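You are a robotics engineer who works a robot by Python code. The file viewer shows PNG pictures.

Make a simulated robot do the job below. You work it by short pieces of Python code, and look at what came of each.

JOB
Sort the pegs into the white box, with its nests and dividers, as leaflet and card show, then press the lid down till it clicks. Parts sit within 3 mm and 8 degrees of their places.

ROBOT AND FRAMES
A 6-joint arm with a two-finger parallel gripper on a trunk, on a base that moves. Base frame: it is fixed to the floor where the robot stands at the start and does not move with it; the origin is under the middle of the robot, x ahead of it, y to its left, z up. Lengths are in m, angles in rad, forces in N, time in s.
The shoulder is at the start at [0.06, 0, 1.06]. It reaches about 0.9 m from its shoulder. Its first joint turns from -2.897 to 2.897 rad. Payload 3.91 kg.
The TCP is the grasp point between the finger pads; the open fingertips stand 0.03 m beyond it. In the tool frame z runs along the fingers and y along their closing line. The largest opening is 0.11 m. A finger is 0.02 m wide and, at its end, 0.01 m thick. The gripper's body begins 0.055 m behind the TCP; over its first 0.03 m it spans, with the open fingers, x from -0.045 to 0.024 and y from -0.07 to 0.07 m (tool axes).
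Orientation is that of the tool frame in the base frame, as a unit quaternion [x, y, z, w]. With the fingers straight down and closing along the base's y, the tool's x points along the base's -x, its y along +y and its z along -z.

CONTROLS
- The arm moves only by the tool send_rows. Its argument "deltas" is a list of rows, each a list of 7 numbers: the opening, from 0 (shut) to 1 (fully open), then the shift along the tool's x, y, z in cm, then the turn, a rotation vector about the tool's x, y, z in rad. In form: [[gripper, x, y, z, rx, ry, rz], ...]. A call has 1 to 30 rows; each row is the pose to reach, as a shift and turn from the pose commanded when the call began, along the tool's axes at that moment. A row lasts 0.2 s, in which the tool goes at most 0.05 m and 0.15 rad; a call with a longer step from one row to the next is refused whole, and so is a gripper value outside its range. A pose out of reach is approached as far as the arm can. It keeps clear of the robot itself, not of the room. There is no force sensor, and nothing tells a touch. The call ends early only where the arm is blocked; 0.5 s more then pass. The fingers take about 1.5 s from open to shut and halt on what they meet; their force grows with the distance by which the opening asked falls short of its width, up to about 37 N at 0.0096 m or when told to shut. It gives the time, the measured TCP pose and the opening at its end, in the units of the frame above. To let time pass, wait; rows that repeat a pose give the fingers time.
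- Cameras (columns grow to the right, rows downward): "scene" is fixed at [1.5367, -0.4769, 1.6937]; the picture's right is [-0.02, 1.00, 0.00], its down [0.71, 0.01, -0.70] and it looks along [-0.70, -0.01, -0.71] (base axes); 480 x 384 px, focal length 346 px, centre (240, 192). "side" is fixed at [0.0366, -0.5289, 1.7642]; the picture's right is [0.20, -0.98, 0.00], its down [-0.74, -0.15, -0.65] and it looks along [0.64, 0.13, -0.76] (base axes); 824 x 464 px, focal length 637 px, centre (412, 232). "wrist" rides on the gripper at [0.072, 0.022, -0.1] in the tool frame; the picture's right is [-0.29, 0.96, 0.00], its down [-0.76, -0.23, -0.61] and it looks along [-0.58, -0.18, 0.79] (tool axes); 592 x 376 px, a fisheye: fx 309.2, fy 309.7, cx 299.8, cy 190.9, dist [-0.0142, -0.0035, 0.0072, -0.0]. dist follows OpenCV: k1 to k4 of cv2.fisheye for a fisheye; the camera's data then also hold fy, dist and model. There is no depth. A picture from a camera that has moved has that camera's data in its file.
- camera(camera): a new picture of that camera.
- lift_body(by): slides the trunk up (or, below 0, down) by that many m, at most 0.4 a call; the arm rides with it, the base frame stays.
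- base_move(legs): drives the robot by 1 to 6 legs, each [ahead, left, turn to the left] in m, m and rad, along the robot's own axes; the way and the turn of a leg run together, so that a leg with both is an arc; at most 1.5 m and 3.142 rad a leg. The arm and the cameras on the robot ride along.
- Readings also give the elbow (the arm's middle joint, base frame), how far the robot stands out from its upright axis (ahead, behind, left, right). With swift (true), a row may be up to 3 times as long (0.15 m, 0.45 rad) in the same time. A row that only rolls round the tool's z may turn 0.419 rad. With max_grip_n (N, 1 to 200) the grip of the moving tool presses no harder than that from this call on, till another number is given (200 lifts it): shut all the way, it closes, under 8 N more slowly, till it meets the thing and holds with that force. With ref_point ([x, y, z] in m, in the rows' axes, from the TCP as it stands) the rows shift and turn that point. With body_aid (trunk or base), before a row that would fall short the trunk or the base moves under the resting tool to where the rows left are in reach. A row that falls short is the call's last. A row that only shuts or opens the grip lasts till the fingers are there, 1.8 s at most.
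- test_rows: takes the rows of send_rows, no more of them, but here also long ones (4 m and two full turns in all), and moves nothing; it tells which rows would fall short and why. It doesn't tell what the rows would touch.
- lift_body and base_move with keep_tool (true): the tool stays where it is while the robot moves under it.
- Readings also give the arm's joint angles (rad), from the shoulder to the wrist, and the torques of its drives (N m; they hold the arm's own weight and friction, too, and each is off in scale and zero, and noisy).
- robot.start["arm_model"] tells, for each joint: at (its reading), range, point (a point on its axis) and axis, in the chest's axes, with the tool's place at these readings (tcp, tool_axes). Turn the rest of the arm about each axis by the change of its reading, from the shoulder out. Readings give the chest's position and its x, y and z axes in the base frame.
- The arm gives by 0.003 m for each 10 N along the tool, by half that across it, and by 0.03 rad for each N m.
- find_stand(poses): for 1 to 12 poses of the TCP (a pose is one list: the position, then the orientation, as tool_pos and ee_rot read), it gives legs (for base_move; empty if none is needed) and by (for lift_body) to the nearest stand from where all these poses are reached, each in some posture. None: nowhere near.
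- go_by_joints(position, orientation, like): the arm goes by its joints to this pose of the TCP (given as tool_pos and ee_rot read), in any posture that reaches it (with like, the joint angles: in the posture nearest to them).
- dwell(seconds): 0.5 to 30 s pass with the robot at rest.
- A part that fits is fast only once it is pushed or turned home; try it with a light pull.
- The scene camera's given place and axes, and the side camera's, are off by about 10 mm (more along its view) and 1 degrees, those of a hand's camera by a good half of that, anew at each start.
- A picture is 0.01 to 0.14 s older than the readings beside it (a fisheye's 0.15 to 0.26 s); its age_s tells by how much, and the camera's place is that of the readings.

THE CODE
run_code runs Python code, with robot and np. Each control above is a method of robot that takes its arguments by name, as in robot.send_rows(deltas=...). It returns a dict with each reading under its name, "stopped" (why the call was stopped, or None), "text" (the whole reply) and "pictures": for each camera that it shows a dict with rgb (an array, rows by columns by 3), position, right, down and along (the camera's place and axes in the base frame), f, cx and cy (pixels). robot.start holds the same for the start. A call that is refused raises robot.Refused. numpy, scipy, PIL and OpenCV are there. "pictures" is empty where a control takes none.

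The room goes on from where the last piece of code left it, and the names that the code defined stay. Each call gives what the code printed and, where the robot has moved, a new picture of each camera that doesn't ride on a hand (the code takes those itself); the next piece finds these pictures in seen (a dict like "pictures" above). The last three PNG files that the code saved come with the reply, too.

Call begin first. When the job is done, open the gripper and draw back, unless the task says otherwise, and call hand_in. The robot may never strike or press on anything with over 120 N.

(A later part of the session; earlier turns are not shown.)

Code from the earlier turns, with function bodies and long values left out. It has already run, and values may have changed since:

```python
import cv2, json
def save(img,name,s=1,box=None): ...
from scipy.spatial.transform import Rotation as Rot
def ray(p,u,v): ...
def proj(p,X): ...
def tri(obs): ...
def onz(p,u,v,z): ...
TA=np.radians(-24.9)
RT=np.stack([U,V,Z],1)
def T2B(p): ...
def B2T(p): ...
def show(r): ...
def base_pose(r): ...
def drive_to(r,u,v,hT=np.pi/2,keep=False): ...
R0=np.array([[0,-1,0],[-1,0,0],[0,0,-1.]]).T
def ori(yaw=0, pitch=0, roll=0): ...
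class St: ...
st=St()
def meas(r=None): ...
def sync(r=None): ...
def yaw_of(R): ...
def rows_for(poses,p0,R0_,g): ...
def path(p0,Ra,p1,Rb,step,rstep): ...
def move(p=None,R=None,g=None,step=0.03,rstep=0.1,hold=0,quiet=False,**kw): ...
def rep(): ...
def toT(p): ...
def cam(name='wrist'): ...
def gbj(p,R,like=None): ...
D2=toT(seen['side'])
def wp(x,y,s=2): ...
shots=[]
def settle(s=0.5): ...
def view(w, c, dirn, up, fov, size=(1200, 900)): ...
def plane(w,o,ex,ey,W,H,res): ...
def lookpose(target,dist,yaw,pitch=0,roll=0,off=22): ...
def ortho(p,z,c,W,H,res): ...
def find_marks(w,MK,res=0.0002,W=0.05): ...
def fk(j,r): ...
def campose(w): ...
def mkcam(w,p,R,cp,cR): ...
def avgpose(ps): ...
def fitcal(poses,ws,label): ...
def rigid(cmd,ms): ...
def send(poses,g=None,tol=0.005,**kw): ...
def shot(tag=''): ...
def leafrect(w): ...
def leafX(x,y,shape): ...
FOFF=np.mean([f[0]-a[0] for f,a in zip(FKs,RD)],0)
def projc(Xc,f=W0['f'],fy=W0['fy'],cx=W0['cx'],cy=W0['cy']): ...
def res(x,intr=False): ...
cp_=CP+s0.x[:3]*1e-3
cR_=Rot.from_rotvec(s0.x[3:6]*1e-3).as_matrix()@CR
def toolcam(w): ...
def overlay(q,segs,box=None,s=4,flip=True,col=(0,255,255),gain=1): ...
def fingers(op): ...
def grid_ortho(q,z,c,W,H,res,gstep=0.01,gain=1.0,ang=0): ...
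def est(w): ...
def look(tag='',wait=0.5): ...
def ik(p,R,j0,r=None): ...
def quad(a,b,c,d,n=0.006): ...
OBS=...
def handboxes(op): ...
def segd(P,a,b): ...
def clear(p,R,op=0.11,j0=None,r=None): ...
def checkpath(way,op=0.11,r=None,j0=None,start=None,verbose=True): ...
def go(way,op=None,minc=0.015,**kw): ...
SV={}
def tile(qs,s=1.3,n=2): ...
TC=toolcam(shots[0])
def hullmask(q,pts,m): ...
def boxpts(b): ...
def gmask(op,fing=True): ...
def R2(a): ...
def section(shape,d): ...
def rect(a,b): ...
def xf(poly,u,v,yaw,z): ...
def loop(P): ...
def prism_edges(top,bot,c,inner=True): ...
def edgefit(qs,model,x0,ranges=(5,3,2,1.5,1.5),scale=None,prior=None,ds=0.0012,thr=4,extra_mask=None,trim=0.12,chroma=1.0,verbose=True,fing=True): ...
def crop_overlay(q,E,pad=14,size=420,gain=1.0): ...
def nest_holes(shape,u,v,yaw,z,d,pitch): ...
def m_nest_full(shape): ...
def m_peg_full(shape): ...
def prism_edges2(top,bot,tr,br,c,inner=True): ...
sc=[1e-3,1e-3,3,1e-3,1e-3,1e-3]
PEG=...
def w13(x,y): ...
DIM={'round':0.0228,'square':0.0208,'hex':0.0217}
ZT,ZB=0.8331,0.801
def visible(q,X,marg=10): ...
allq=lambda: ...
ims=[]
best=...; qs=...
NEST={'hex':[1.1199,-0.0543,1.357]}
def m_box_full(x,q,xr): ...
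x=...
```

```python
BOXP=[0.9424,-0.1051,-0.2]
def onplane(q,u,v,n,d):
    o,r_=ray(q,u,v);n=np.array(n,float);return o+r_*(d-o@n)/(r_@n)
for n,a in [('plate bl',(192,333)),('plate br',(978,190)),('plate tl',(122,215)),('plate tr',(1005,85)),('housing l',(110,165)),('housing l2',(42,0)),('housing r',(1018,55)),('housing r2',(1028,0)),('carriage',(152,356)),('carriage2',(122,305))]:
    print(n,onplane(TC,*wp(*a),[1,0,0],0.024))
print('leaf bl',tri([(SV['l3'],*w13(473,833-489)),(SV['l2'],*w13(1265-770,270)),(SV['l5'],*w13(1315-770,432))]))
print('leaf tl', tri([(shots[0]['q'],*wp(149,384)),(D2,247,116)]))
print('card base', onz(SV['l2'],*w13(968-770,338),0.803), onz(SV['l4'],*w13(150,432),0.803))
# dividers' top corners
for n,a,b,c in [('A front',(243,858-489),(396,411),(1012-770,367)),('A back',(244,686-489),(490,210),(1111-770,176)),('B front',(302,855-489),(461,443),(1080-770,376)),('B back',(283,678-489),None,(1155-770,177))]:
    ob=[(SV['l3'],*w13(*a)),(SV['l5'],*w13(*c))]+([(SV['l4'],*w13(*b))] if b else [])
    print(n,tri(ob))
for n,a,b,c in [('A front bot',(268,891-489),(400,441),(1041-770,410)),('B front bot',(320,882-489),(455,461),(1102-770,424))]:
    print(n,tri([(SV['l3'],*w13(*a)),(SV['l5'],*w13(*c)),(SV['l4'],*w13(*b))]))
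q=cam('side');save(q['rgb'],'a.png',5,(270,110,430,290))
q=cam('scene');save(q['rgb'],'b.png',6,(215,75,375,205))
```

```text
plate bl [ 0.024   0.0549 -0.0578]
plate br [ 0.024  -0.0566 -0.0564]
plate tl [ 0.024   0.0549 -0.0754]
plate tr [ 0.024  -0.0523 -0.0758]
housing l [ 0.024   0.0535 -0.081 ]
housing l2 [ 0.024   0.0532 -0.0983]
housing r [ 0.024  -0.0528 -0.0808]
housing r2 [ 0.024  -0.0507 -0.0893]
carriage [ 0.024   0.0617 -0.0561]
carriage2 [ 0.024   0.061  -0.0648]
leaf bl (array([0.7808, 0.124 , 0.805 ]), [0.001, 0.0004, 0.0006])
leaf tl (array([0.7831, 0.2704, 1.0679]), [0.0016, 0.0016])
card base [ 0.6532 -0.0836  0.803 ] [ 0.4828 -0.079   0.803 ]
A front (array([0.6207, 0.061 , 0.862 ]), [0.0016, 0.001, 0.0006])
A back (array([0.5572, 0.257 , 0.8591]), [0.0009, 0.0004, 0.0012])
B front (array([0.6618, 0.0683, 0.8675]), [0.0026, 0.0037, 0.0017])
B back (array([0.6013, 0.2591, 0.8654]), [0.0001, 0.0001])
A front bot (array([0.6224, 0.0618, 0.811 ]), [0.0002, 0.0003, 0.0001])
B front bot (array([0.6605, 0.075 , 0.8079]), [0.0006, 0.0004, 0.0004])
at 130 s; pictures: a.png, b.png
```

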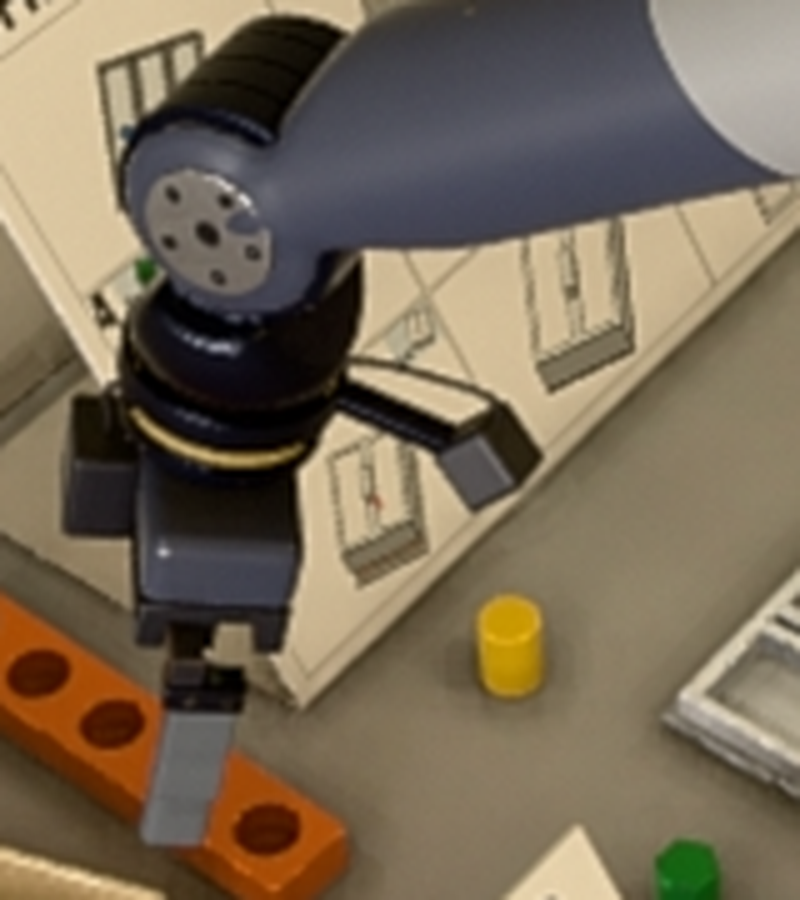

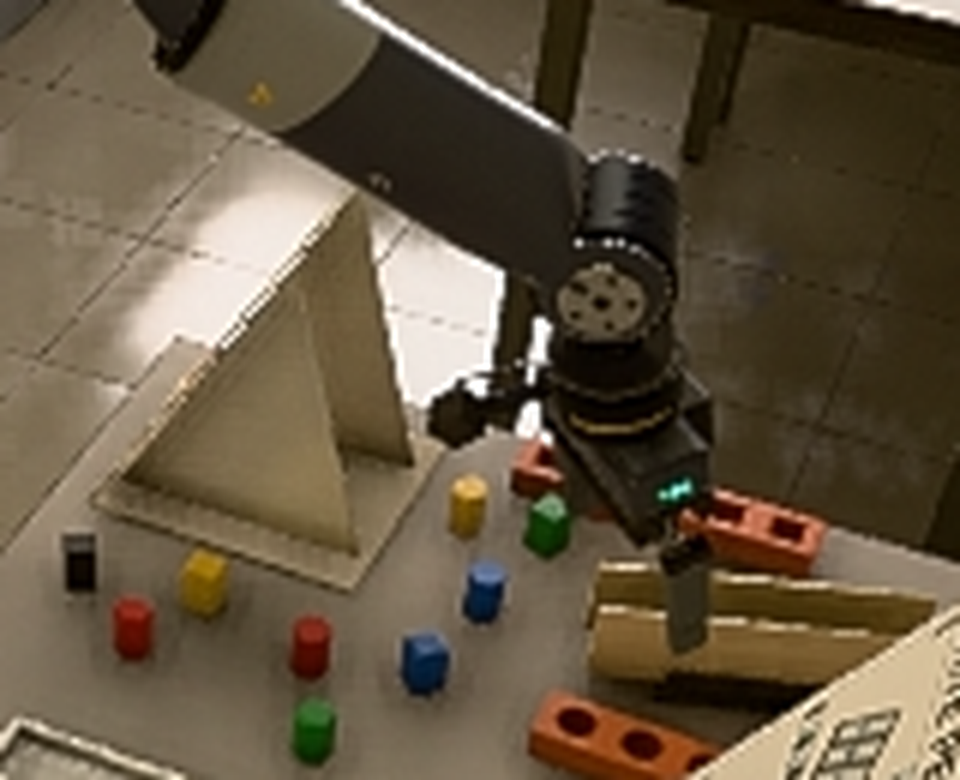

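```python
OBS['leaflet']=quad([0.780,0.120,0.80],[1.203,0.120,0.80],[1.203,0.269,1.07],[0.781,0.269,1.07])
OBS['card']=np.vstack([quad([0.482,-0.278,0.80],[0.656,-0.278,0.80],[0.660,-0.122,1.066],[0.482,-0.122,1.066]),
   quad([0.626,-0.27,0.80],[0.626,-0.09,0.80],[0.626,-0.145,1.02],[0.626,-0.146,1.02]),quad([0.512,-0.27,0.80],[0.512,-0.09,0.80],[0.512,-0.145,1.02],[0.512,-0.146,1.02])])
def handboxes(op):
    return {'fingers':[(-0.01,0.01),(-op/2-0.016,op/2+0.016),(-0.075,0.03)],'body':[(-0.025,0.025),(-0.057,0.057),(-0.125,-0.055)],'motor':[(-0.046,0.0),(-0.04,0.04),(-0.125,-0.06)],'cam':[(0.03,0.11),(0.0,0.05),(-0.16,-0.088)]}
def clear(p,R,op=0.11,j0=None,r=None):
    r=r or st.r
    j,e=ik(np.array(p),R,j0 if j0 is not None else st.r['joint angles'],r);_,_,pts=fk(j,r);out=[]
    for n,P in OBS.items():
        L=(P-p)@R
        for k,b in handboxes(op).items():
            b=np.array(b);out.append((np.linalg.norm(np.maximum(np.maximum(b[:,0]-L,L-b[:,1]),0),axis=1).min(),n,k))
        out.append((segd(P,p-R[:,2]*0.14,pts[5])-0.045,n,'wrist'))
        out.append((segd(P,pts[4],pts[5])-0.043,n,'forearm'));out.append((segd(P,pts[3],pts[4])-0.06,n,'elbow'));out.append((segd(P,pts[1],pts[3])-0.065,n,'upper'))
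    return min(out),j,e
def fake(u,v,z=1.1436,h=90):
    a=TA+np.radians(h);return {'chest position':T2B([u,v,z]),'chest axes':[[np.cos(a),np.sin(a),0],[-np.sin(a),np.cos(a),0],[0,0,1]]}
tests={'rnest':([0.7215,0.135,0.8445],ori(-2),0.06),'snest':([0.491,0.076,0.8445],ori(0),0.06),'yhex':([0.556,-0.039,0.852],ori(100),0.05),'divA':([0.589,0.159,0.875],ori(18),0.03),'lane0':([0.886,-0.135,0.853],ori(0),0.05),'hole front':([0.886,-0.185,0.865],ori(0),0.04)}
for u,v in [(0.80,-0.52),(0.80,-0.55),(0.84,-0.52),(0.88,-0.52)]:
    print(u,v)
    for n,(p,R,op) in tests.items():
        c,j,e=clear(np.array(p),R,op,[0,0.8,0,1.5,0,0.8,0],fake(u,v));print('  ',n,np.round(c[0],3),c[1:],np.round(j,2),round(e,4))
CARDC=[[0.482,-0.278,0.80],[0.656,-0.278,0.80],[0.660,-0.122,1.066],[0.482,-0.122,1.066],[0.482,-0.278,0.80]]
qs=[q for q in allq() if visible(q,[0.66,-0.122,1.066],5)];print(len(qs))
save(np.hstack([overlay(q,[CARDC],None,1.4) for q in qs[:2]]) if qs else shots[0]['rgb'],'a.png')
```

```text
0.8 -0.52
   rnest 0.012 ('leaflet', 'fingers') [-0.13  1.3   0.    0.88  0.    0.95  0.17] 0.0
   snest 0.048 ('card', 'elbow') [-0.52  1.35  0.    0.77  0.    1.02  0.52] 0.0
   yhex 0.021 ('card', 'forearm') [-0.52  1.08  0.    1.41  0.    0.65 -1.22] 0.0
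   divA 0.068 ('card', 'elbow') [-0.33  1.4   0.    0.55  0.    1.18  0.01] 0.0
   lane0 0.171 ('card', 'body') [ 0.26  0.92  0.    1.94  0.    0.28 -0.26] 0.0
   hole front 0.17 ('card', 'body') [ 0.3   0.85  0.    2.1   0.    0.19 -0.31] 0.0
0.8 -0.55
   rnest 0.012 ('leaflet', 'fingers') [-0.12  1.38  0.    0.7   0.    1.06  0.16] 0.0
   snest 0.026 ('card', 'elbow') [-0.5   1.43  0.    0.6   0.    1.11  0.5 ] 0.0
   yhex 0.017 ('card', 'forearm') [-0.5   1.12  0.    1.31  0.    0.72 -1.25] 0.0
   divA 0.033 ('card', 'elbow') [-0.31  1.53  0.    0.27  0.    1.33 -0.  ] 0.0
   lane0 0.171 ('card', 'body') [ 0.24  0.94  0.    1.85  0.    0.36 -0.24] 0.0
   hole front 0.17 ('card', 'body') [ 0.28  0.87  0.    2.01  0.    0.26 -0.28] 0.0
0.84 -0.52
   rnest 0.012 ('leaflet', 'fingers') [-0.2   1.32  0.    0.85  0.    0.97  0.23] 0.0
   snest 0.033 ('card', 'elbow') [-0.58  1.41  0.    0.64  0.    1.09  0.58] 0.0
   yhex 0.02 ('card', 'forearm') [-0.59  1.11  0.    1.33  0.    0.7  -1.15] 0.0
   divA 0.057 ('card', 'elbow') [-0.38  1.46  0.    0.43  0.    1.25  0.07] 0.0
   lane0 0.171 ('card', 'body') [ 0.14  0.91  0.    1.97  0.    0.26 -0.14] 0.0
   hole front 0.17 ('card', 'body') [ 0.17  0.85  0.    2.13  0.    0.16 -0.17] 0.0
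0.88 -0.52
   rnest 0.012 ('leaflet', 'fingers') [-0.26  1.34  0.    0.79  0.    1.01  0.29] 0.0
   snest 0.012 ('card', 'elbow') [-0.63  1.5   0.    0.45  0.    1.19  0.63] 0.0
   yhex 0.018 ('card', 'forearm') [-0.66  1.15  0.    1.23  0.    0.77 -1.09] 0.0
   divA 0.043 ('card', 'elbow') [-0.44  1.54  0.    0.25  0.    1.35  0.13] 0.0
   lane0 0.171 ('card', 'body') [ 0.02  0.91  0.    1.98  0.    0.26 -0.02] 0.0
   hole front 0.17 ('card', 'body') [ 0.02  0.85  0.    2.14  0.    0.15 -0.02] 0.0
0
at 130 s; pictures: a.png
```

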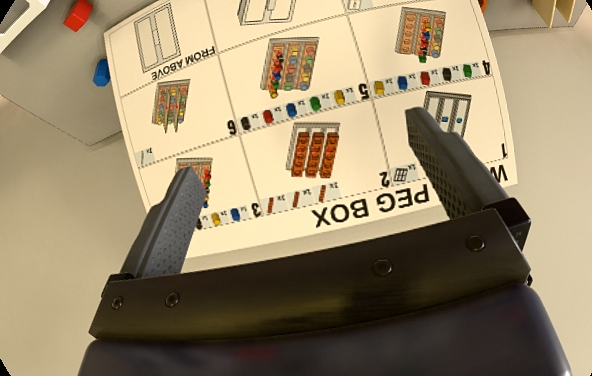

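```python
def meas(r=None):
    r=r or st.r
    a=(B2T(r['tool_pos']),RT.T@Rot.from_quat(r['ee_rot']).as_matrix());f=fk(r['joint angles'],r)
    return 0.7*(f[0]-FOFF)+0.3*a[0],Rot.from_matrix([f[1],a[1]]).mean(weights=[0.7,0.3]).as_matrix()
def rawmeas(r=None):
    r=r or st.r
    return B2T(r['tool_pos']),RT.T@Rot.from_quat(r['ee_rot']).as_matrix()
def shot(tag=''):
    w=cam(); pm,Rm=rawmeas(); w['tp']=pm; w['tR']=Rm; w['cp']=st.p.copy(); w['cR']=st.R.copy(); w['tag']=tag; w['j']=st.r['joint angles']; w['open']=st.r['opening']; w['rd']={k:v for k,v in st.r.items() if k!='pictures'}; shots.append(w); return w
def here():
    c,h=base_pose(st.r);return B2T(c),np.degrees(h-TA)
def stand(u,v,op=None):
    c,h=here();d=np.array([u-c[0],v-c[1],0])
    if np.linalg.norm(d)<0.012: return
    for t in np.linspace(0,1,8):
        cl,_,_=clear(st.p+t*d,st.R,st.r['opening'],r=fake(c[0]+t*d[0],c[1]+t*d[1],c[2],h))
        if cl[0]<0.03: raise RuntimeError('drive not clear %s'%(cl,))
    assert st.p[2]>0.93
    r=drive_to(st.r,u,v);sync(r)
    if r['stopped']: raise RuntimeError('base stopped')
def grip(op,hold=1,**kw):
    g=float(np.clip(op/0.11,0,1));send([(st.p,st.R)]*hold,g,**kw);return st.r['opening']
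def pose_err(q,p,R): return (np.array(p)-q['ep']),Rot.from_matrix(R@q['eR'].T).as_rotvec()
def nudge(dp,dr=np.zeros(3),**kw):
    move(st.p+dp,Rot.from_rotvec(dr).as_matrix()@st.R,quiet=True,**kw)
SL=(0.79,-0.51);SC=(0.94,-0.62)
go([([0.72,0.03,1.0],ori(20)),([0.95,-0.12,1.0],ori(0))])
stand(*SL)
grip(0.056)
def nest_grasp(shape,off=0.0,z=0.8445):
    u,v,yaw=NEST[shape];d=R2(np.radians(yaw))@[0,off];return np.array([u+d[0],v+d[1],z]),ori(yaw)
p,R=nest_grasp('round',-0.032)
go([([0.76,0.0,0.98],R),([p[0],p[1]-0.05,0.93],R),(p+[0,0,0.03],R)],minc=0.01)
q=look('rn');rep()
def m_nest(shape,z=0.8228,zb=0.801,holes=range(5),outline=True):
    d={'round':0.0249,'square':0.0221,'hex':0.0228}[shape]
    def m(x,q,xr):
        u,v,yaw=x[:3];zz=z+(x[3] if len(x)>3 else 0);E=[]
        for k in holes: E+=loop(xf(section(shape,d)@R2(np.pi/2).T+[0,(2-k)*0.04],u,v,yaw,zz))
        E=np.array(E).reshape(-1,2,3)
        if outline:
            s=rect(0.0372,0.2025);E=np.concatenate([E,prism_edges2(xf(s,u,v,yaw,zz-0.0005),xf(s,u,v,yaw,zb+zz-z),xf(s,*xr[:3],z),xf(s,*xr[:3],zb),q['position'],inner=False)])
        return E
    return m
x=edgefit([q],m_nest('round'),NEST['round']+[0],scale=[1e-3,1e-3,0.5,1e-3],ranges=(4,2.5,1.5,1.5))
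save(overlay(q,m_nest('round')(x,q,x),None,2.5),'a.png')
```

```text
clearance 0.060 ('leaflet', 'fingers') min|j5| 0.78 min j3 1.00 ik err 0.0000 end j [ 0.08  0.58  0.    1.78  0.    0.78 -0.08]
t 134.4 p [ 0.951  -0.119   0.9998] err mm [ 1.   1.  -0.2] rot err deg [0.06 0.34 0.06] yaw 0.1 open 0.1098
base T [ 0.7918 -0.5099  1.1451] heading T 90.09564547343925 stopped None
clearance 0.015 ('leaflet', 'fingers') min|j5| 0.79 min j3 0.97 ik err 0.0000 end j [-0.11  1.22  0.    0.97  0.    0.95  0.15]
t 140.8 p [0.7206 0.1329 0.8744] err mm [-0.9 -0.3 -0.1] rot err deg [-0.18 -0.08  0.25] yaw -1.7 open 0.0558
t 141.3 p [0.7206 0.1321 0.8739] err mm [-1.  -1.1 -0.6] rot err deg [-0.26 -0.09  0.17] yaw -1.8 open 0.0558
fit [ 0.7223  0.1657 -1.828   0.0006] n 287 med 0.24 inl 0.91
at 141 s; pictures: scene, side, a.png
```

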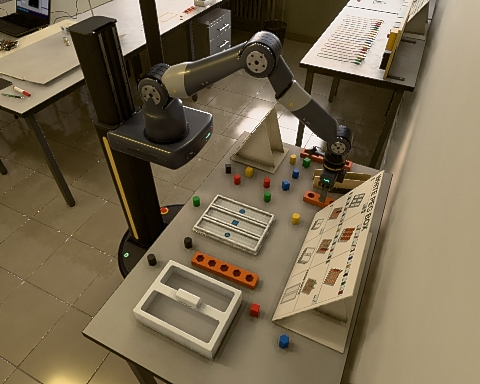

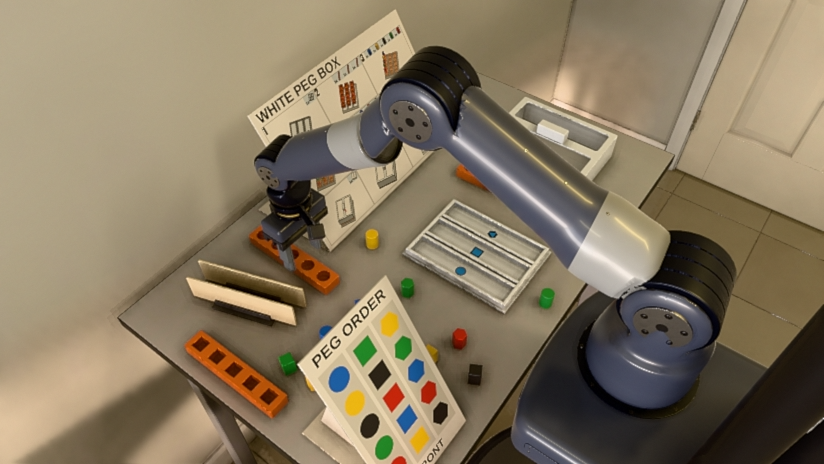

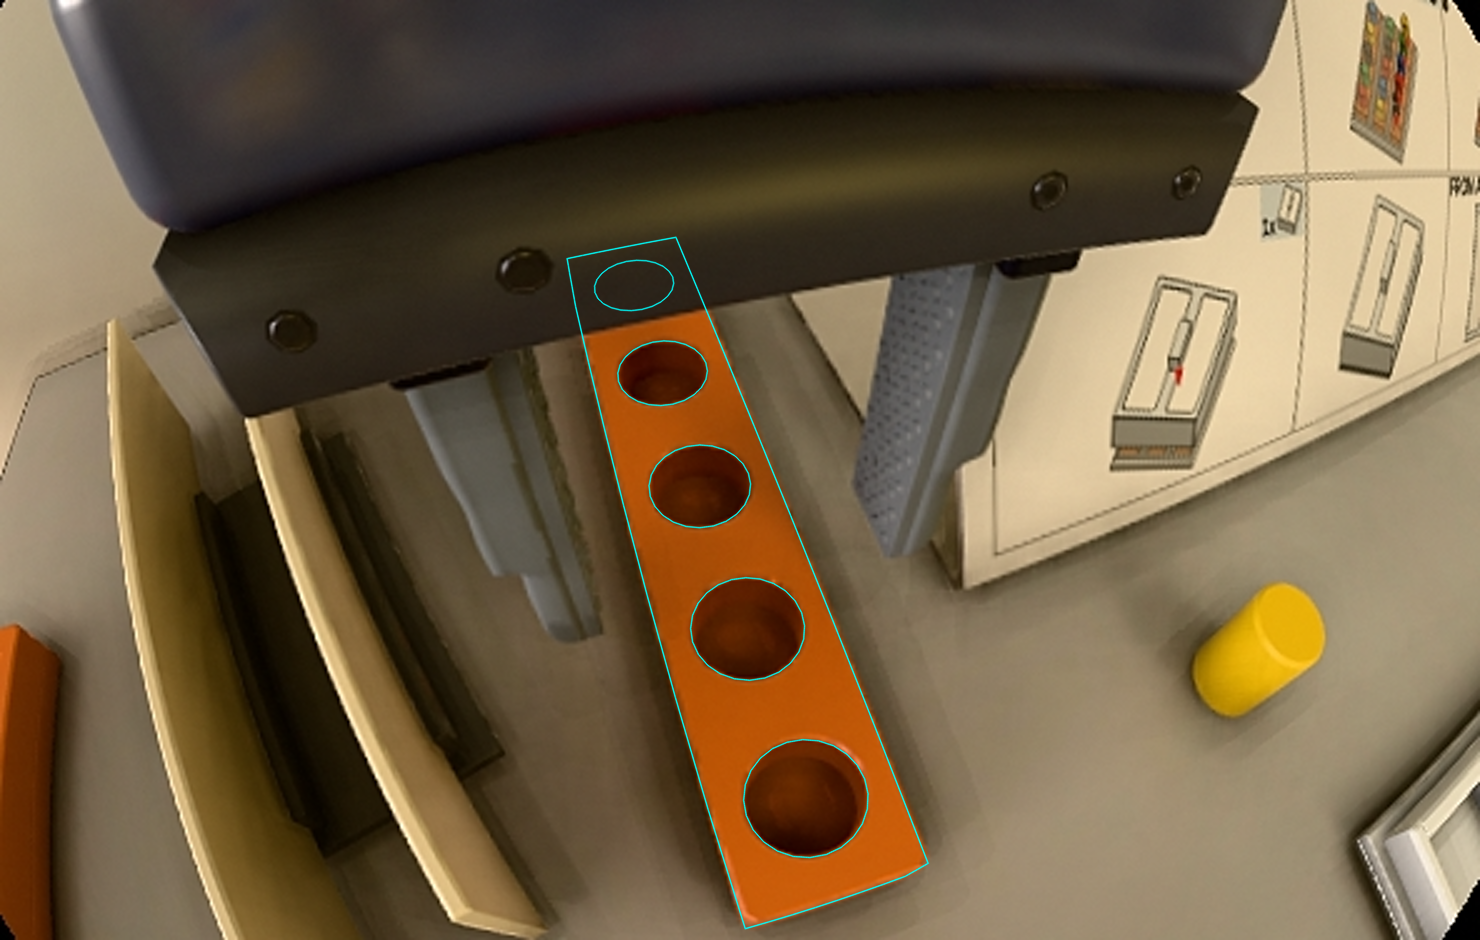

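```python
def handcam(q):
    h=mkcam(q,np.zeros(3),R0,cp_,cR_);h['open']=q['open'];return h
def nest_local(shape):
    d={'round':0.0249,'square':0.0221,'hex':0.0228}[shape]
    E=[]
    for k in range(5): E+=loop(xf(section(shape,d)@R2(np.pi/2).T+[0,(2-k)*0.04],0,0,0,0))
    s=rect(0.0372,0.2025)
    return np.array(E),xf(s,0,0,0,-0.0005),xf(s,0,0,0,-0.0218)
def T6(x): 
    R=Rot.from_rotvec(np.radians(x[3:6])).as_matrix();return lambda P:np.asarray(P)@R.T+x[:3]
def m_nest6(shape):
    E,top,bot=nest_local(shape)
    def m(x,q,xr):
        f=T6(x);g=T6(xr)
        return np.concatenate([f(E),prism_edges2(f(top),f(bot),g(top),g(bot),q['position'],inner=False)])
    return m
S6=[1e-3]*3+[0.5]*3
NEST['round']=list(x[:3])
p,R=nest_grasp('round',-0.032,0.8448)
dp,dr=pose_err(q,p,R);nudge(dp,dr,step=0.01)
q=look();print('err',pose_err(q,p,R))
h0=edgefit([handcam(q)],m_nest6('round'),[0,0.032,-0.0215,0,0,0],scale=S6,ranges=(4,2.5,1.5,1.5))
print(grip(0.0,max_grip_n=200))
q=look();h1=edgefit([handcam(q)],m_nest6('round'),h0,scale=S6,ranges=(4,2.5,1.5,1.5))
nudge([0,0,0.012],step=0.006)
q=look();h2=edgefit([handcam(q)],m_nest6('round'),h1,scale=S6,ranges=(4,2.5,1.5,1.5));rep()
save(overlay(handcam(q),m_nest6('round')(h2,handcam(q),h2),None,2.5),'a.png')
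```

```text
err (array([0.0002, 0.0005, 0.0009]), array([-0.0029, -0.0027, -0.0002]))
fit [ 0.0003  0.0323 -0.0212 -0.6044  0.2477  0.0193] n 244 med 0.20 inl 0.89
0.0371
fit [-0.0004  0.0319 -0.0215 -0.5952  0.3523 -0.044 ] n 221 med 0.20 inl 0.89
fit [-0.0004  0.0318 -0.0214 -0.7397  0.3637 -0.0405] n 222 med 0.21 inl 0.91
t 145.6 p [0.7213 0.1341 0.8565] err mm [-1.1 -0.8 -0.8] rot err deg [-0.24 -0.04  0.12] yaw -1.9 open 0.0371
at 146 s; pictures: scene, side, a.png
```

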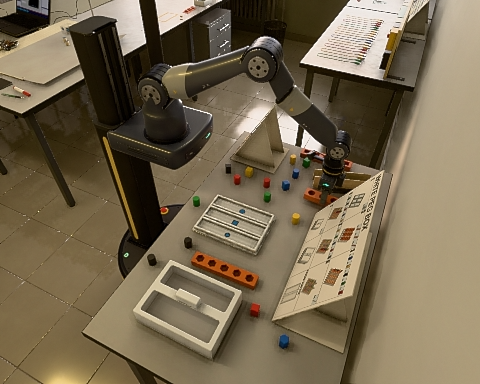

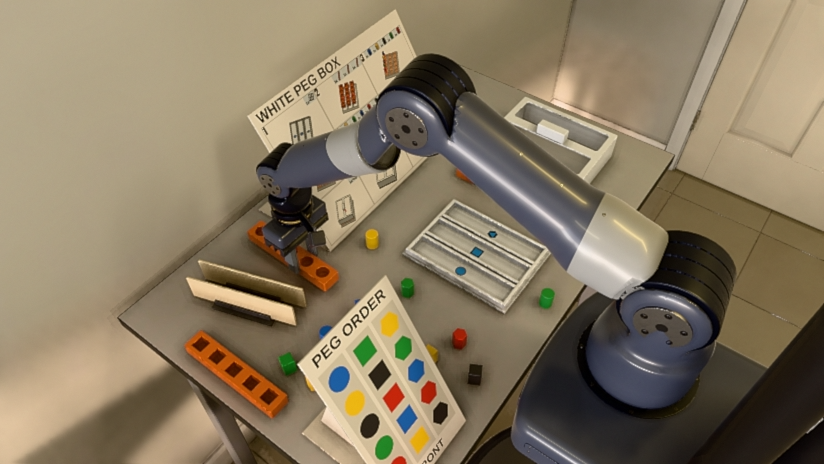

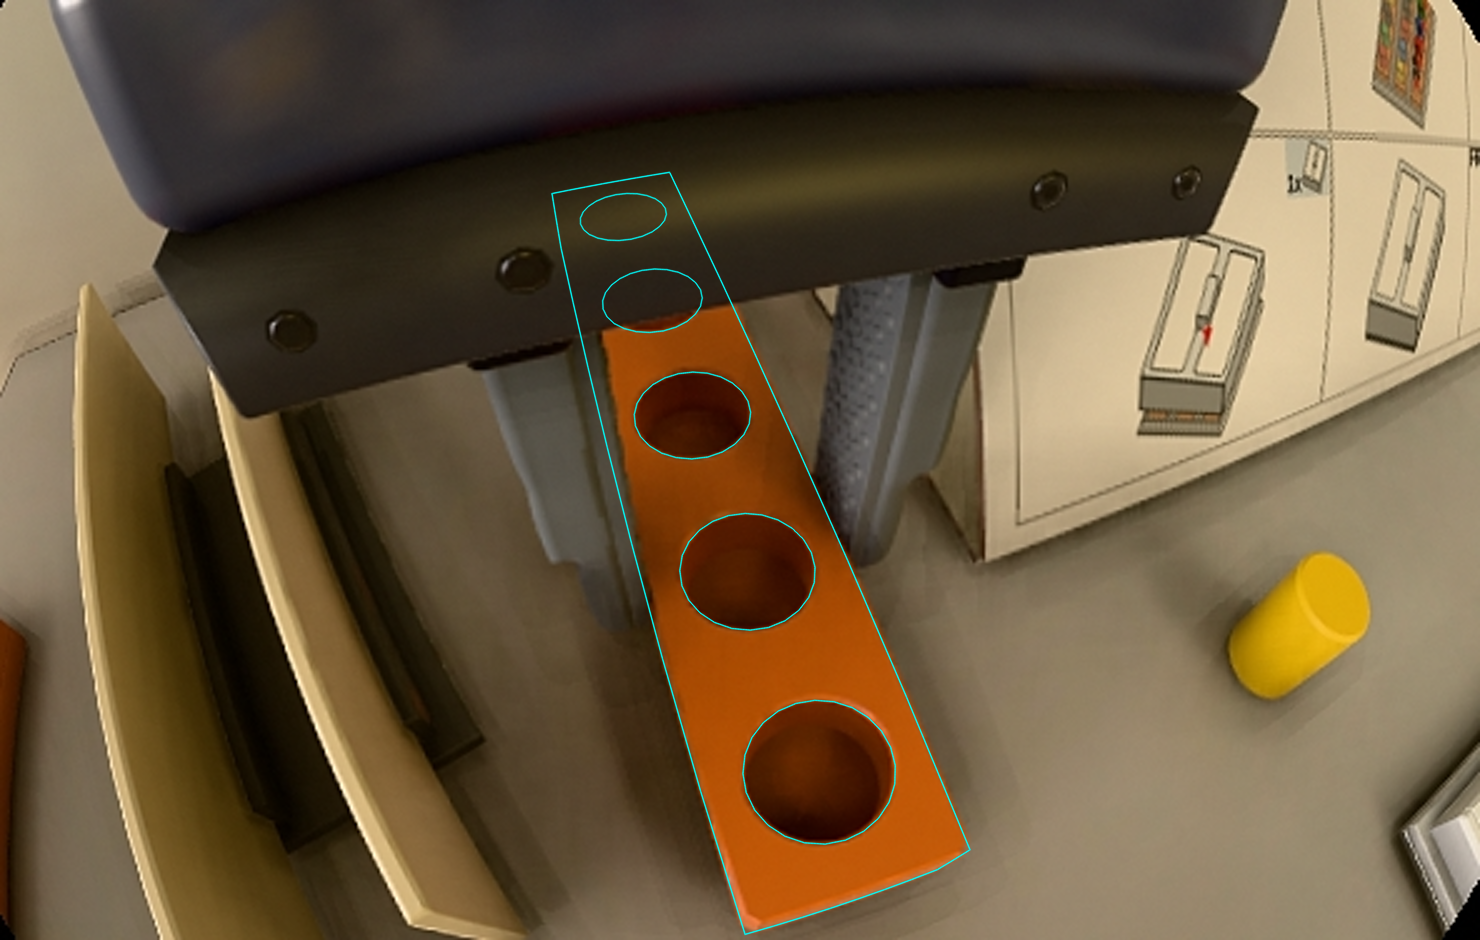

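```python
go([([0.7213,0.132,0.93],ori(-2)),([0.735,0.0,0.95],ori(0)),([0.80,-0.06,0.96],ori(0))],minc=0.01,step=0.02)
stand(*SC)
def m_box(lanes=(-1,0,1),slots=True,outer=True):
    def m(x,q,xr):
        u,v,yaw=x[:3];z=0.8194+(x[3] if len(x)>3 else 0);E=[]
        for k in lanes: E+=loop(xf(rect(0.039,0.2049)+[0.056*k,0],u,v,yaw,z))
        if slots:
            for k in(-1,1): E+=loop(xf(rect(0.0048,0.2049)+[0.028*k,0],u,v,yaw,z))[1::2]
        if outer: E+=loop(xf(rect(0.1631,0.2191),u,v,yaw,z))
        return E
    return m
def held_mask(ptsH):
    m=np.zeros((376,592),np.uint8);hullmask(mkcam(shots[0],np.zeros(3),R0,cp_,cR_),ptsH,m);return cv2.dilate(m,np.ones((5,5),np.uint8))
def dense(top,bot,n=8):
    P=np.vstack([np.linspace(a,b,n) for a,b in loop(top)+loop(bot)]);return P
def boxpt(b,du,dv): return np.array(b[:2])+R2(np.radians(b[2]))@[du,dv]
def tool_for(objp,objR,h):
    # tool pose that puts the held thing (pose h in the hand frame) at objp,objR
    Rh=Rot.from_rotvec(np.radians(h[3:6])).as_matrix();RH=objR@Rh.T
    return np.array(objp)-RH@h[:3],RH@R0
Rz=lambda a:Rot.from_euler('z',a,degrees=True).as_matrix()
hn=h2.copy();hn[3]+=0.4;hn[4]=0.1
p,R=tool_for([*boxpt(BOXP,-0.056,0),0.8205+0.0225+0.012],Rz(BOXP[2]),hn)
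go([(p+[0,0,0.06],R),(p,R)],step=0.02)
q=look();rep()
h3=edgefit([handcam(q)],m_nest6('round'),h2,scale=S6,ranges=(3,2,1.5,1.5))
E,top,bot=nest_local('round');hm=held_mask(T6(h3)(dense(top,bot)))
b=edgefit([q],m_box(),BOXP+[0],scale=[1e-3,1e-3,0.5,1e-3],ranges=(2.5,2,1.5,1.5),ds=0.003,extra_mask=lambda q:hm)
save(overlay(q,m_box()(b,q,b),None,2.5),'a.png')
```

```text
clearance 0.022 ('leaflet', 'motor') min|j5| 0.67 min j3 0.97 ik err 0.0000 end j [ 0.03  0.68  0.    1.79  0.    0.67 -0.03]
t 150.0 p [ 0.7994 -0.0618  0.9602] err mm [-0.6 -1.8  0.2] rot err deg [-0.04 -0.13 -0.04] yaw -0.0 open 0.0371
base T [ 0.9378 -0.6202  1.1454] heading T 90.10325016195767 stopped None
clearance 0.170 ('card', 'body') min|j5| 0.54 min j3 1.66 ik err 0.0000 end j [-0.12  0.94  0.    1.66 -0.    0.54  0.13]
t 153.8 p [ 0.8864 -0.1378  0.8749] err mm [-0.3 -1.  -1.3] rot err deg [-0.29 -0.01  0.09] yaw -0.1 open 0.0371
t 154.3 p [ 0.8863 -0.1374  0.8755] err mm [-0.4 -0.6 -0.7] rot err deg [-0.21  0.02  0.05] yaw -0.1 open 0.0371
fit [-0.0005  0.0318 -0.0213 -0.6753  0.5109 -0.0575] n 222 med 0.23 inl 0.81
fit [ 0.9426 -0.1049 -0.2889  0.0012] n 238 med 0.11 inl 1.00
at 154 s; pictures: scene, side, a.png
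```

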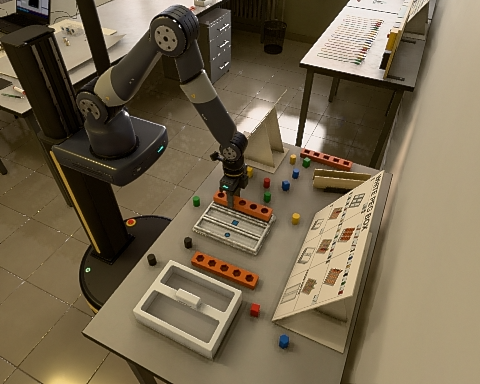

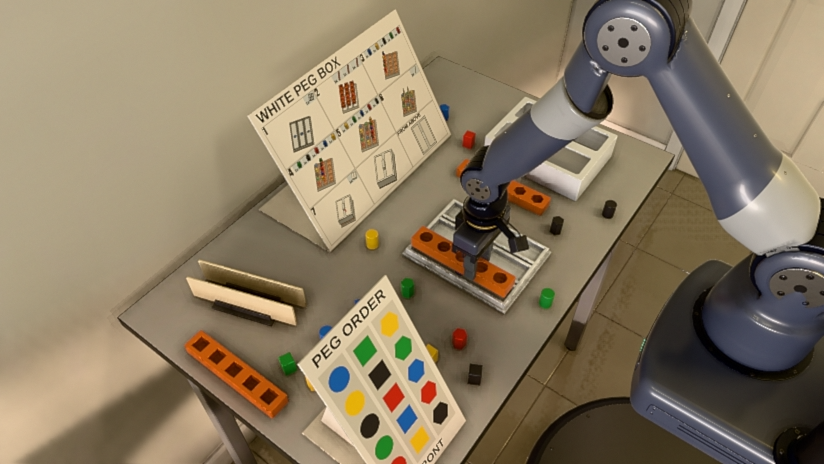

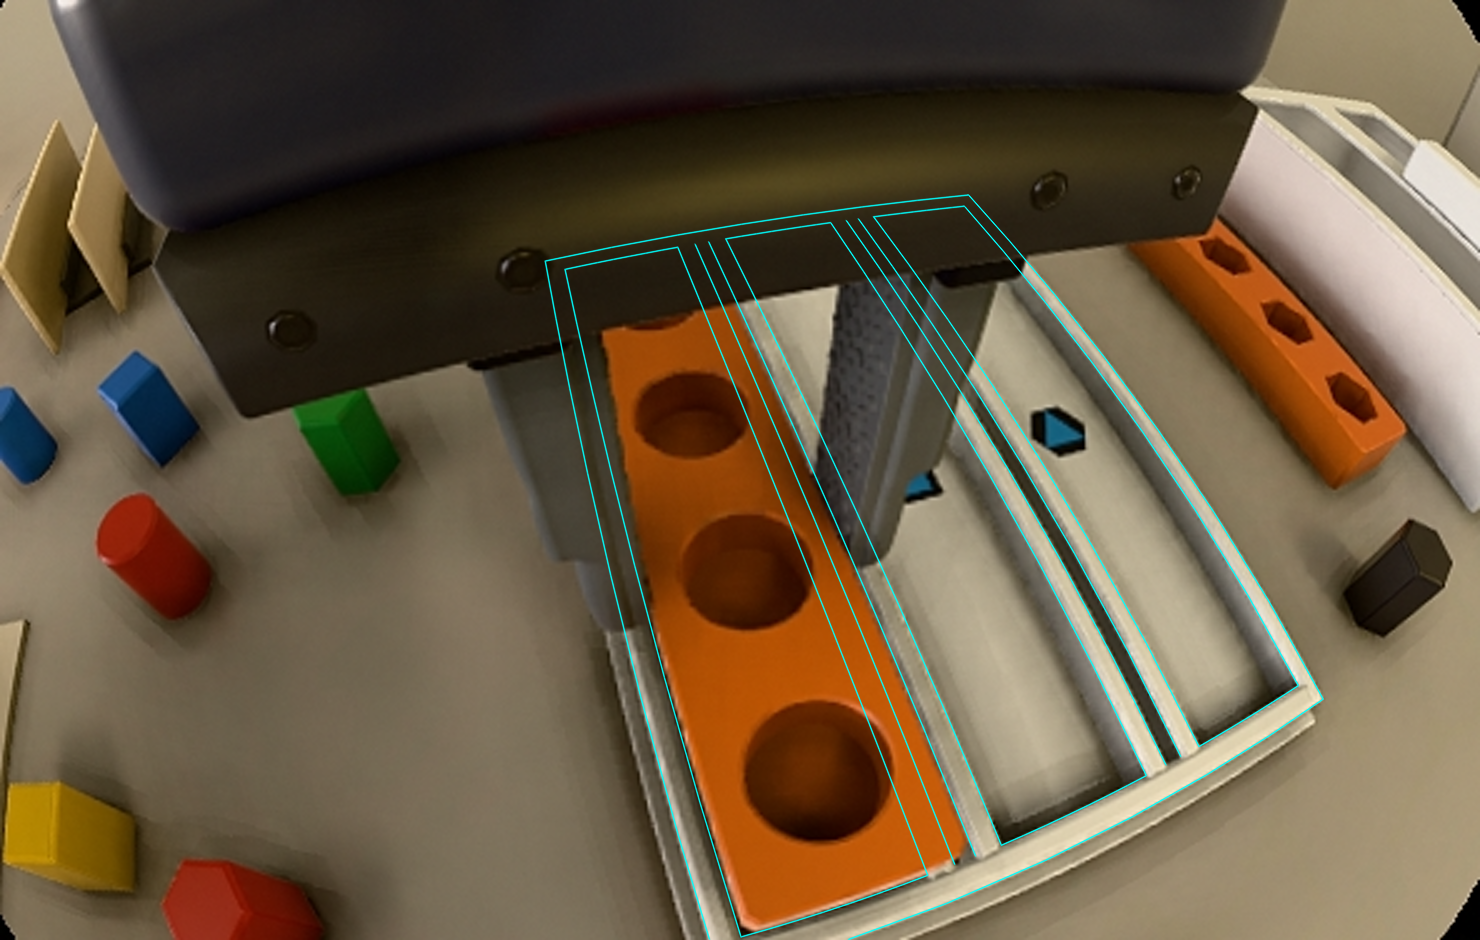

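```python
def fitbox(q,hm=None,b0=None,**kw):
    return edgefit([q],m_box(**kw),(list(b0[:3]) if b0 is not None else BOXP)+[0],scale=[1e-3,1e-3,0.5,1e-3],ranges=(2.5,2,1.5,1.5),ds=0.003,extra_mask=(lambda q:hm) if hm is not None else None,prior=[0.01,0.01,2,0.001])
def obj_world(q,h):
    RH=q['eR']@R0.T;return q['ep']+RH@h[:3],RH@Rot.from_rotvec(np.radians(h[3:6])).as_matrix()
def nest_step(du,ztop,hn,hm,correct=True,**kw):
    q=look();b=fitbox(q,hm,**kw)
    op,oR=obj_world(q,hn);tgt=np.array([*boxpt(b,du,0),ztop])
    print('   nest - lane mm',np.round((op-tgt)*1000,2),'rot',np.round(np.degrees(Rot.from_matrix(oR@Rz(b[2]).T).as_rotvec()),2),'top z %.4f'%op[2],'z lag mm %.2f'%((q['ep'][2]-st.p[2])*1000))
    p,R=tool_for(tgt,Rz(b[2]),hn);dp,dr=pose_err(q,p,R)
    return q,dp,dr
hn=(h2+h3)/2;hn[3]+=0.4;hn[4]=0.1
q,dp,dr=nest_step(-0.056,0.8205+0.0225+0.003,hn,hm);nudge(dp,dr,step=0.005)
q,dp,dr=nest_step(-0.056,0.8205+0.0225+0.003,hn,hm);nudge(dp,dr,step=0.005)
q,dp,dr=nest_step(-0.056,0.8205+0.0225+0.003,hn,hm)
```

```text
fit [ 0.9426 -0.105  -0.2882  0.0011] n 237 med 0.10 inl 1.00
   nest - lane mm [-0.61 -1.04  8.12] rot [-0.19  0.02  0.16] top z 0.8541 z lag mm -0.80
fit [ 0.9427 -0.1048 -0.2346  0.0016] n 232 med 0.11 inl 0.99
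   nest - lane mm [0.7  0.68 0.4 ] rot [-0.17  0.01  0.16] top z 0.8464 z lag mm -0.31
fit [ 0.9423 -0.1052 -0.1836  0.0015] n 234 med 0.12 inl 0.98
   nest - lane mm [-0.14 -0.69 -0.3 ] rot [ 0.36 -0.21 -0.37] top z 0.8457 z lag mm -0.81
at 157 s; pictures: scene, side
```

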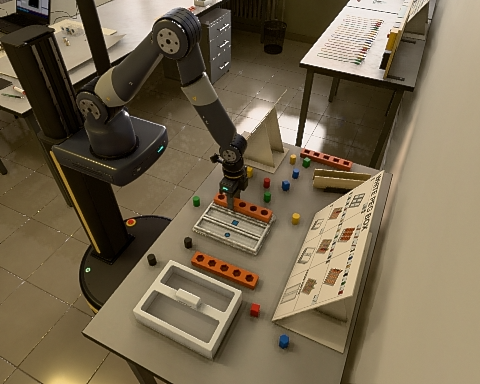

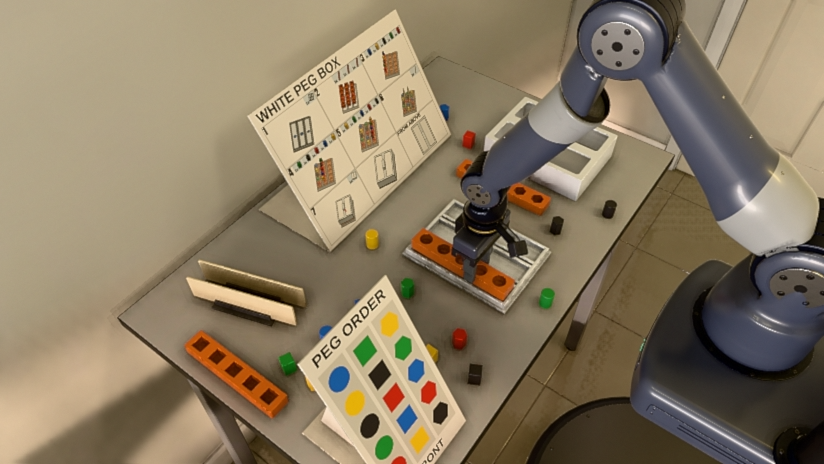

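```python
def nest_align(du,ztop,hn,hm,n=8,tp=0.0004,tr=0.2,**kw):
    for i in range(n):
        q,dp,dr=nest_step(du,ztop,hn,hm,**kw)
        if np.abs(dp[:2]).max()<tp and abs(dp[2])<0.001 and abs(np.degrees(dr[2]))<tr and np.degrees(np.abs(dr[:2])).max()<0.4: return q,True
        g=0.5
        nudge(dp*g if np.linalg.norm(dp)<0.003 else dp*np.array([0.6,0.6,1]),dr*g,step=0.005)
    return q,False
q,ok=nest_align(-0.056,0.846,hn,hm);print(ok)
if ok:
    nudge([0,0,-0.006],step=0.002)
    q,dp,dr=nest_step(-0.056,0.840,hn,hm)
    h4=edgefit([handcam(q)],m_nest6('round'),h2,scale=S6,ranges=(3,2,1.5,1.5))
save(q['rgb'][::-1,::-1],'a.png',2.5)
```

```text
fit [ 0.9427 -0.1046 -0.2834  0.0016] n 234 med 0.13 inl 0.99
   nest - lane mm [-0.12 -0.66 -0.11] rot [ 0.43 -0.2  -0.34] top z 0.8459 z lag mm -0.66
fit [ 0.9425 -0.1051 -0.2442  0.0011] n 235 med 0.13 inl 0.99
   nest - lane mm [-0.82  0.28 -0.89] rot [0.02 0.15 0.16] top z 0.8451 z lag mm -1.39
fit [ 0.9429 -0.1055 -0.2619  0.0015] n 235 med 0.10 inl 0.99
   nest - lane mm [0.08 0.53 0.52] rot [0.03 0.16 0.15] top z 0.8465 z lag mm -0.44
fit [ 0.9429 -0.1055 -0.2618  0.0015] n 235 med 0.11 inl 0.99
   nest - lane mm [0.09 0.49 0.51] rot [0.02 0.16 0.15] top z 0.8465 z lag mm -0.19
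fit [ 0.9429 -0.1051 -0.2433  0.0017] n 232 med 0.13 inl 0.99
   nest - lane mm [ 0.64 -0.35  0.62] rot [ 0.01 -0.2  -0.26] top z 0.8466 z lag mm 0.18
fit [ 0.9427 -0.1053 -0.1731  0.0015] n 235 med 0.12 inl 0.99
   nest - lane mm [-0.09 -0.22 -0.11] rot [-0.07 -0.19 -0.31] top z 0.8459 z lag mm -0.20
fit [ 0.9428 -0.1053 -0.1888  0.0015] n 233 med 0.11 inl 0.99
   nest - lane mm [-0.16 -0.26 -0.1 ] rot [-0.05 -0.2  -0.29] top z 0.8459 z lag mm -0.23
fit [ 0.9423 -0.1048 -0.2362  0.0012] n 233 med 0.11 inl 0.99
   nest - lane mm [ 0.33 -0.26 -0.14] rot [ 0.35 -0.02  0.22] top z 0.8459 z lag mm -0.53
False
at 165 s; pictures: scene, side, a.png
```

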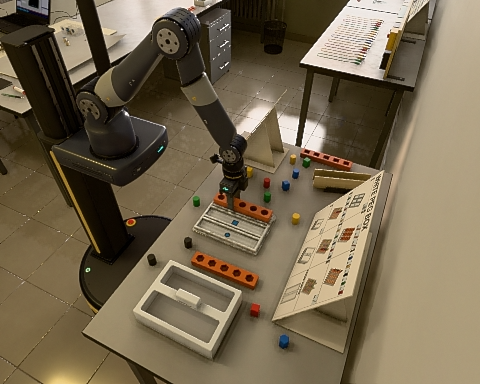

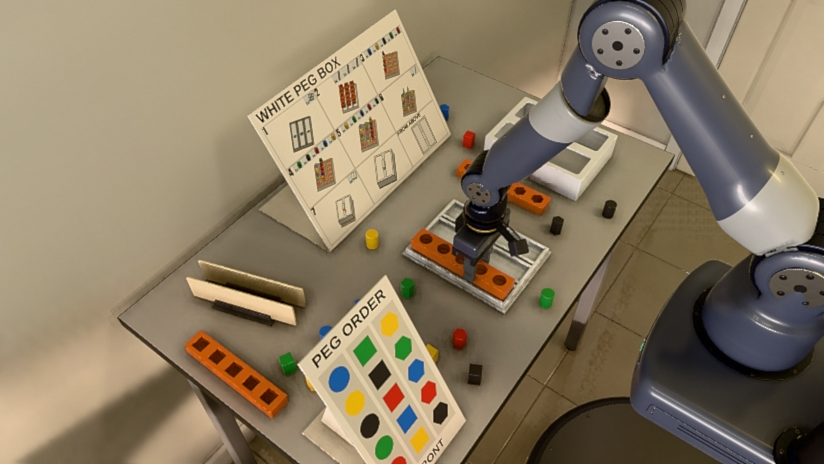

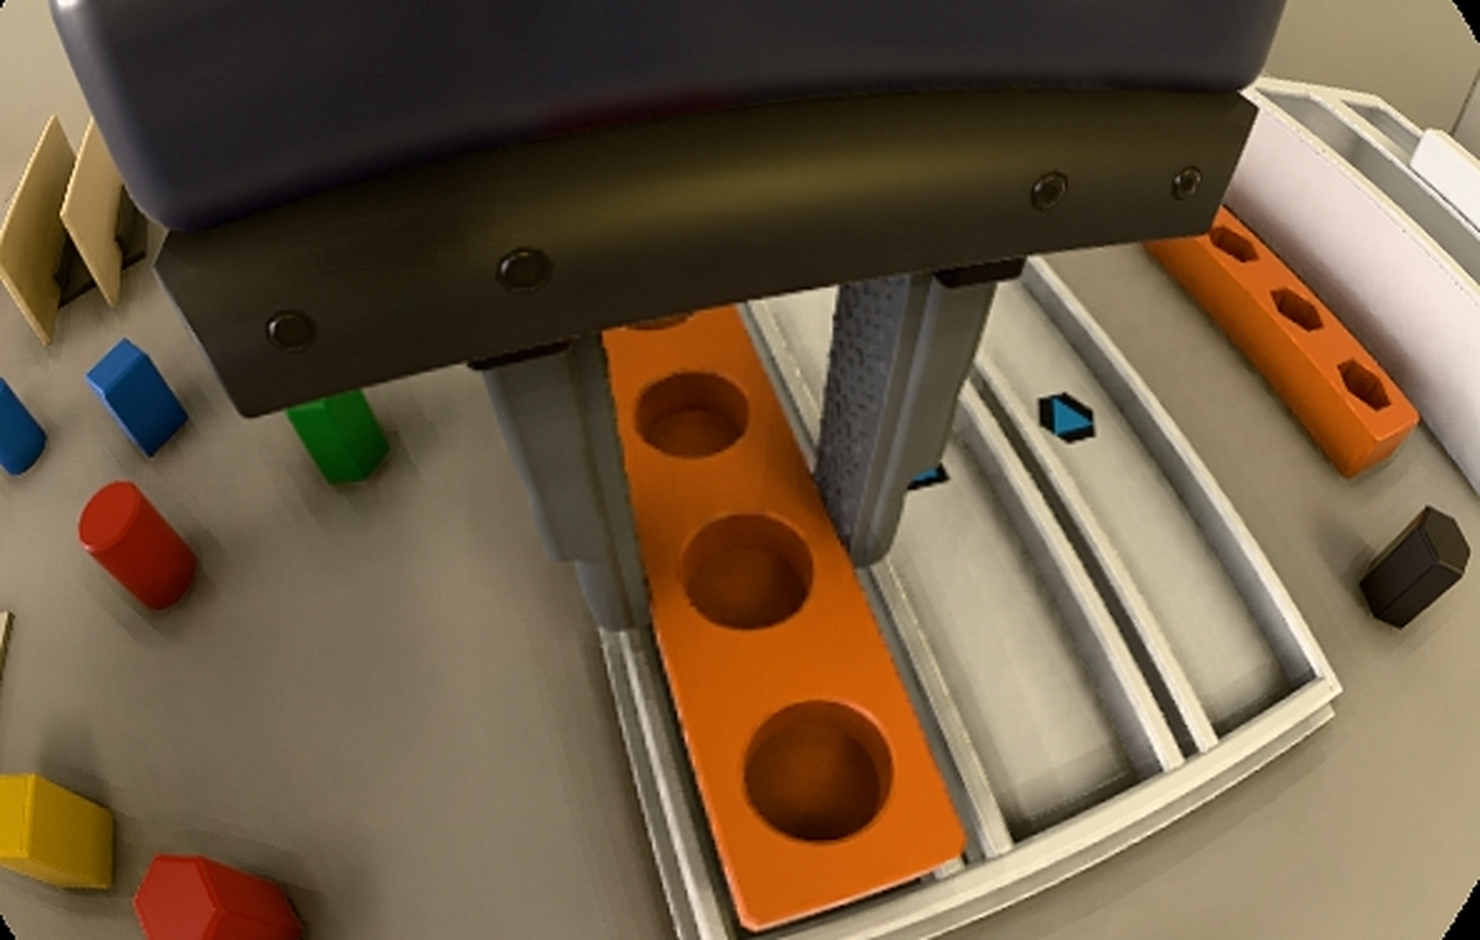

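```python
for k,zt in enumerate((0.841,0.836)):
    nudge([0,0,-0.005],step=0.002)
    q,dp,dr=nest_step(-0.056,zt,hn,hm)
    h4=edgefit([handcam(q)],m_nest6('round'),h2,scale=S6,ranges=(3,2,1.5,1.5))
    print(st.r['joint torques'])
    if -dp[2]>0.0015 or abs(h4[3]-h3[3])>0.8: print('contact?');break
save(q['rgb'][::-1,::-1],'a.png',2.5)
```

```text
fit [ 0.9425 -0.1052 -0.1929  0.0013] n 230 med 0.11 inl 1.00
   nest - lane mm [-0.1  -0.35 -0.21] rot [ 0.11 -0.03  0.13] top z 0.8408 z lag mm -0.63
fit [-0.0005  0.0318 -0.0214 -0.7739  0.5479 -0.0247] n 215 med 0.23 inl 0.89
[0.36, -27.64, -0.89, -4.96, 0.18, 0.01, 0.02]
fit [ 0.9427 -0.1051 -0.2279  0.0015] n 232 med 0.12 inl 1.00
   nest - lane mm [-0.23 -0.42  0.4 ] rot [ 0.13 -0.01  0.13] top z 0.8364 z lag mm -0.03
fit [-0.0004  0.0318 -0.0214 -0.7589  0.3706 -0.0722] n 220 med 0.22 inl 0.84
[0.35, -27.43, -0.85, -4.91, 0.18, 0.04, 0.04]
at 168 s; pictures: scene, side, a.png
```

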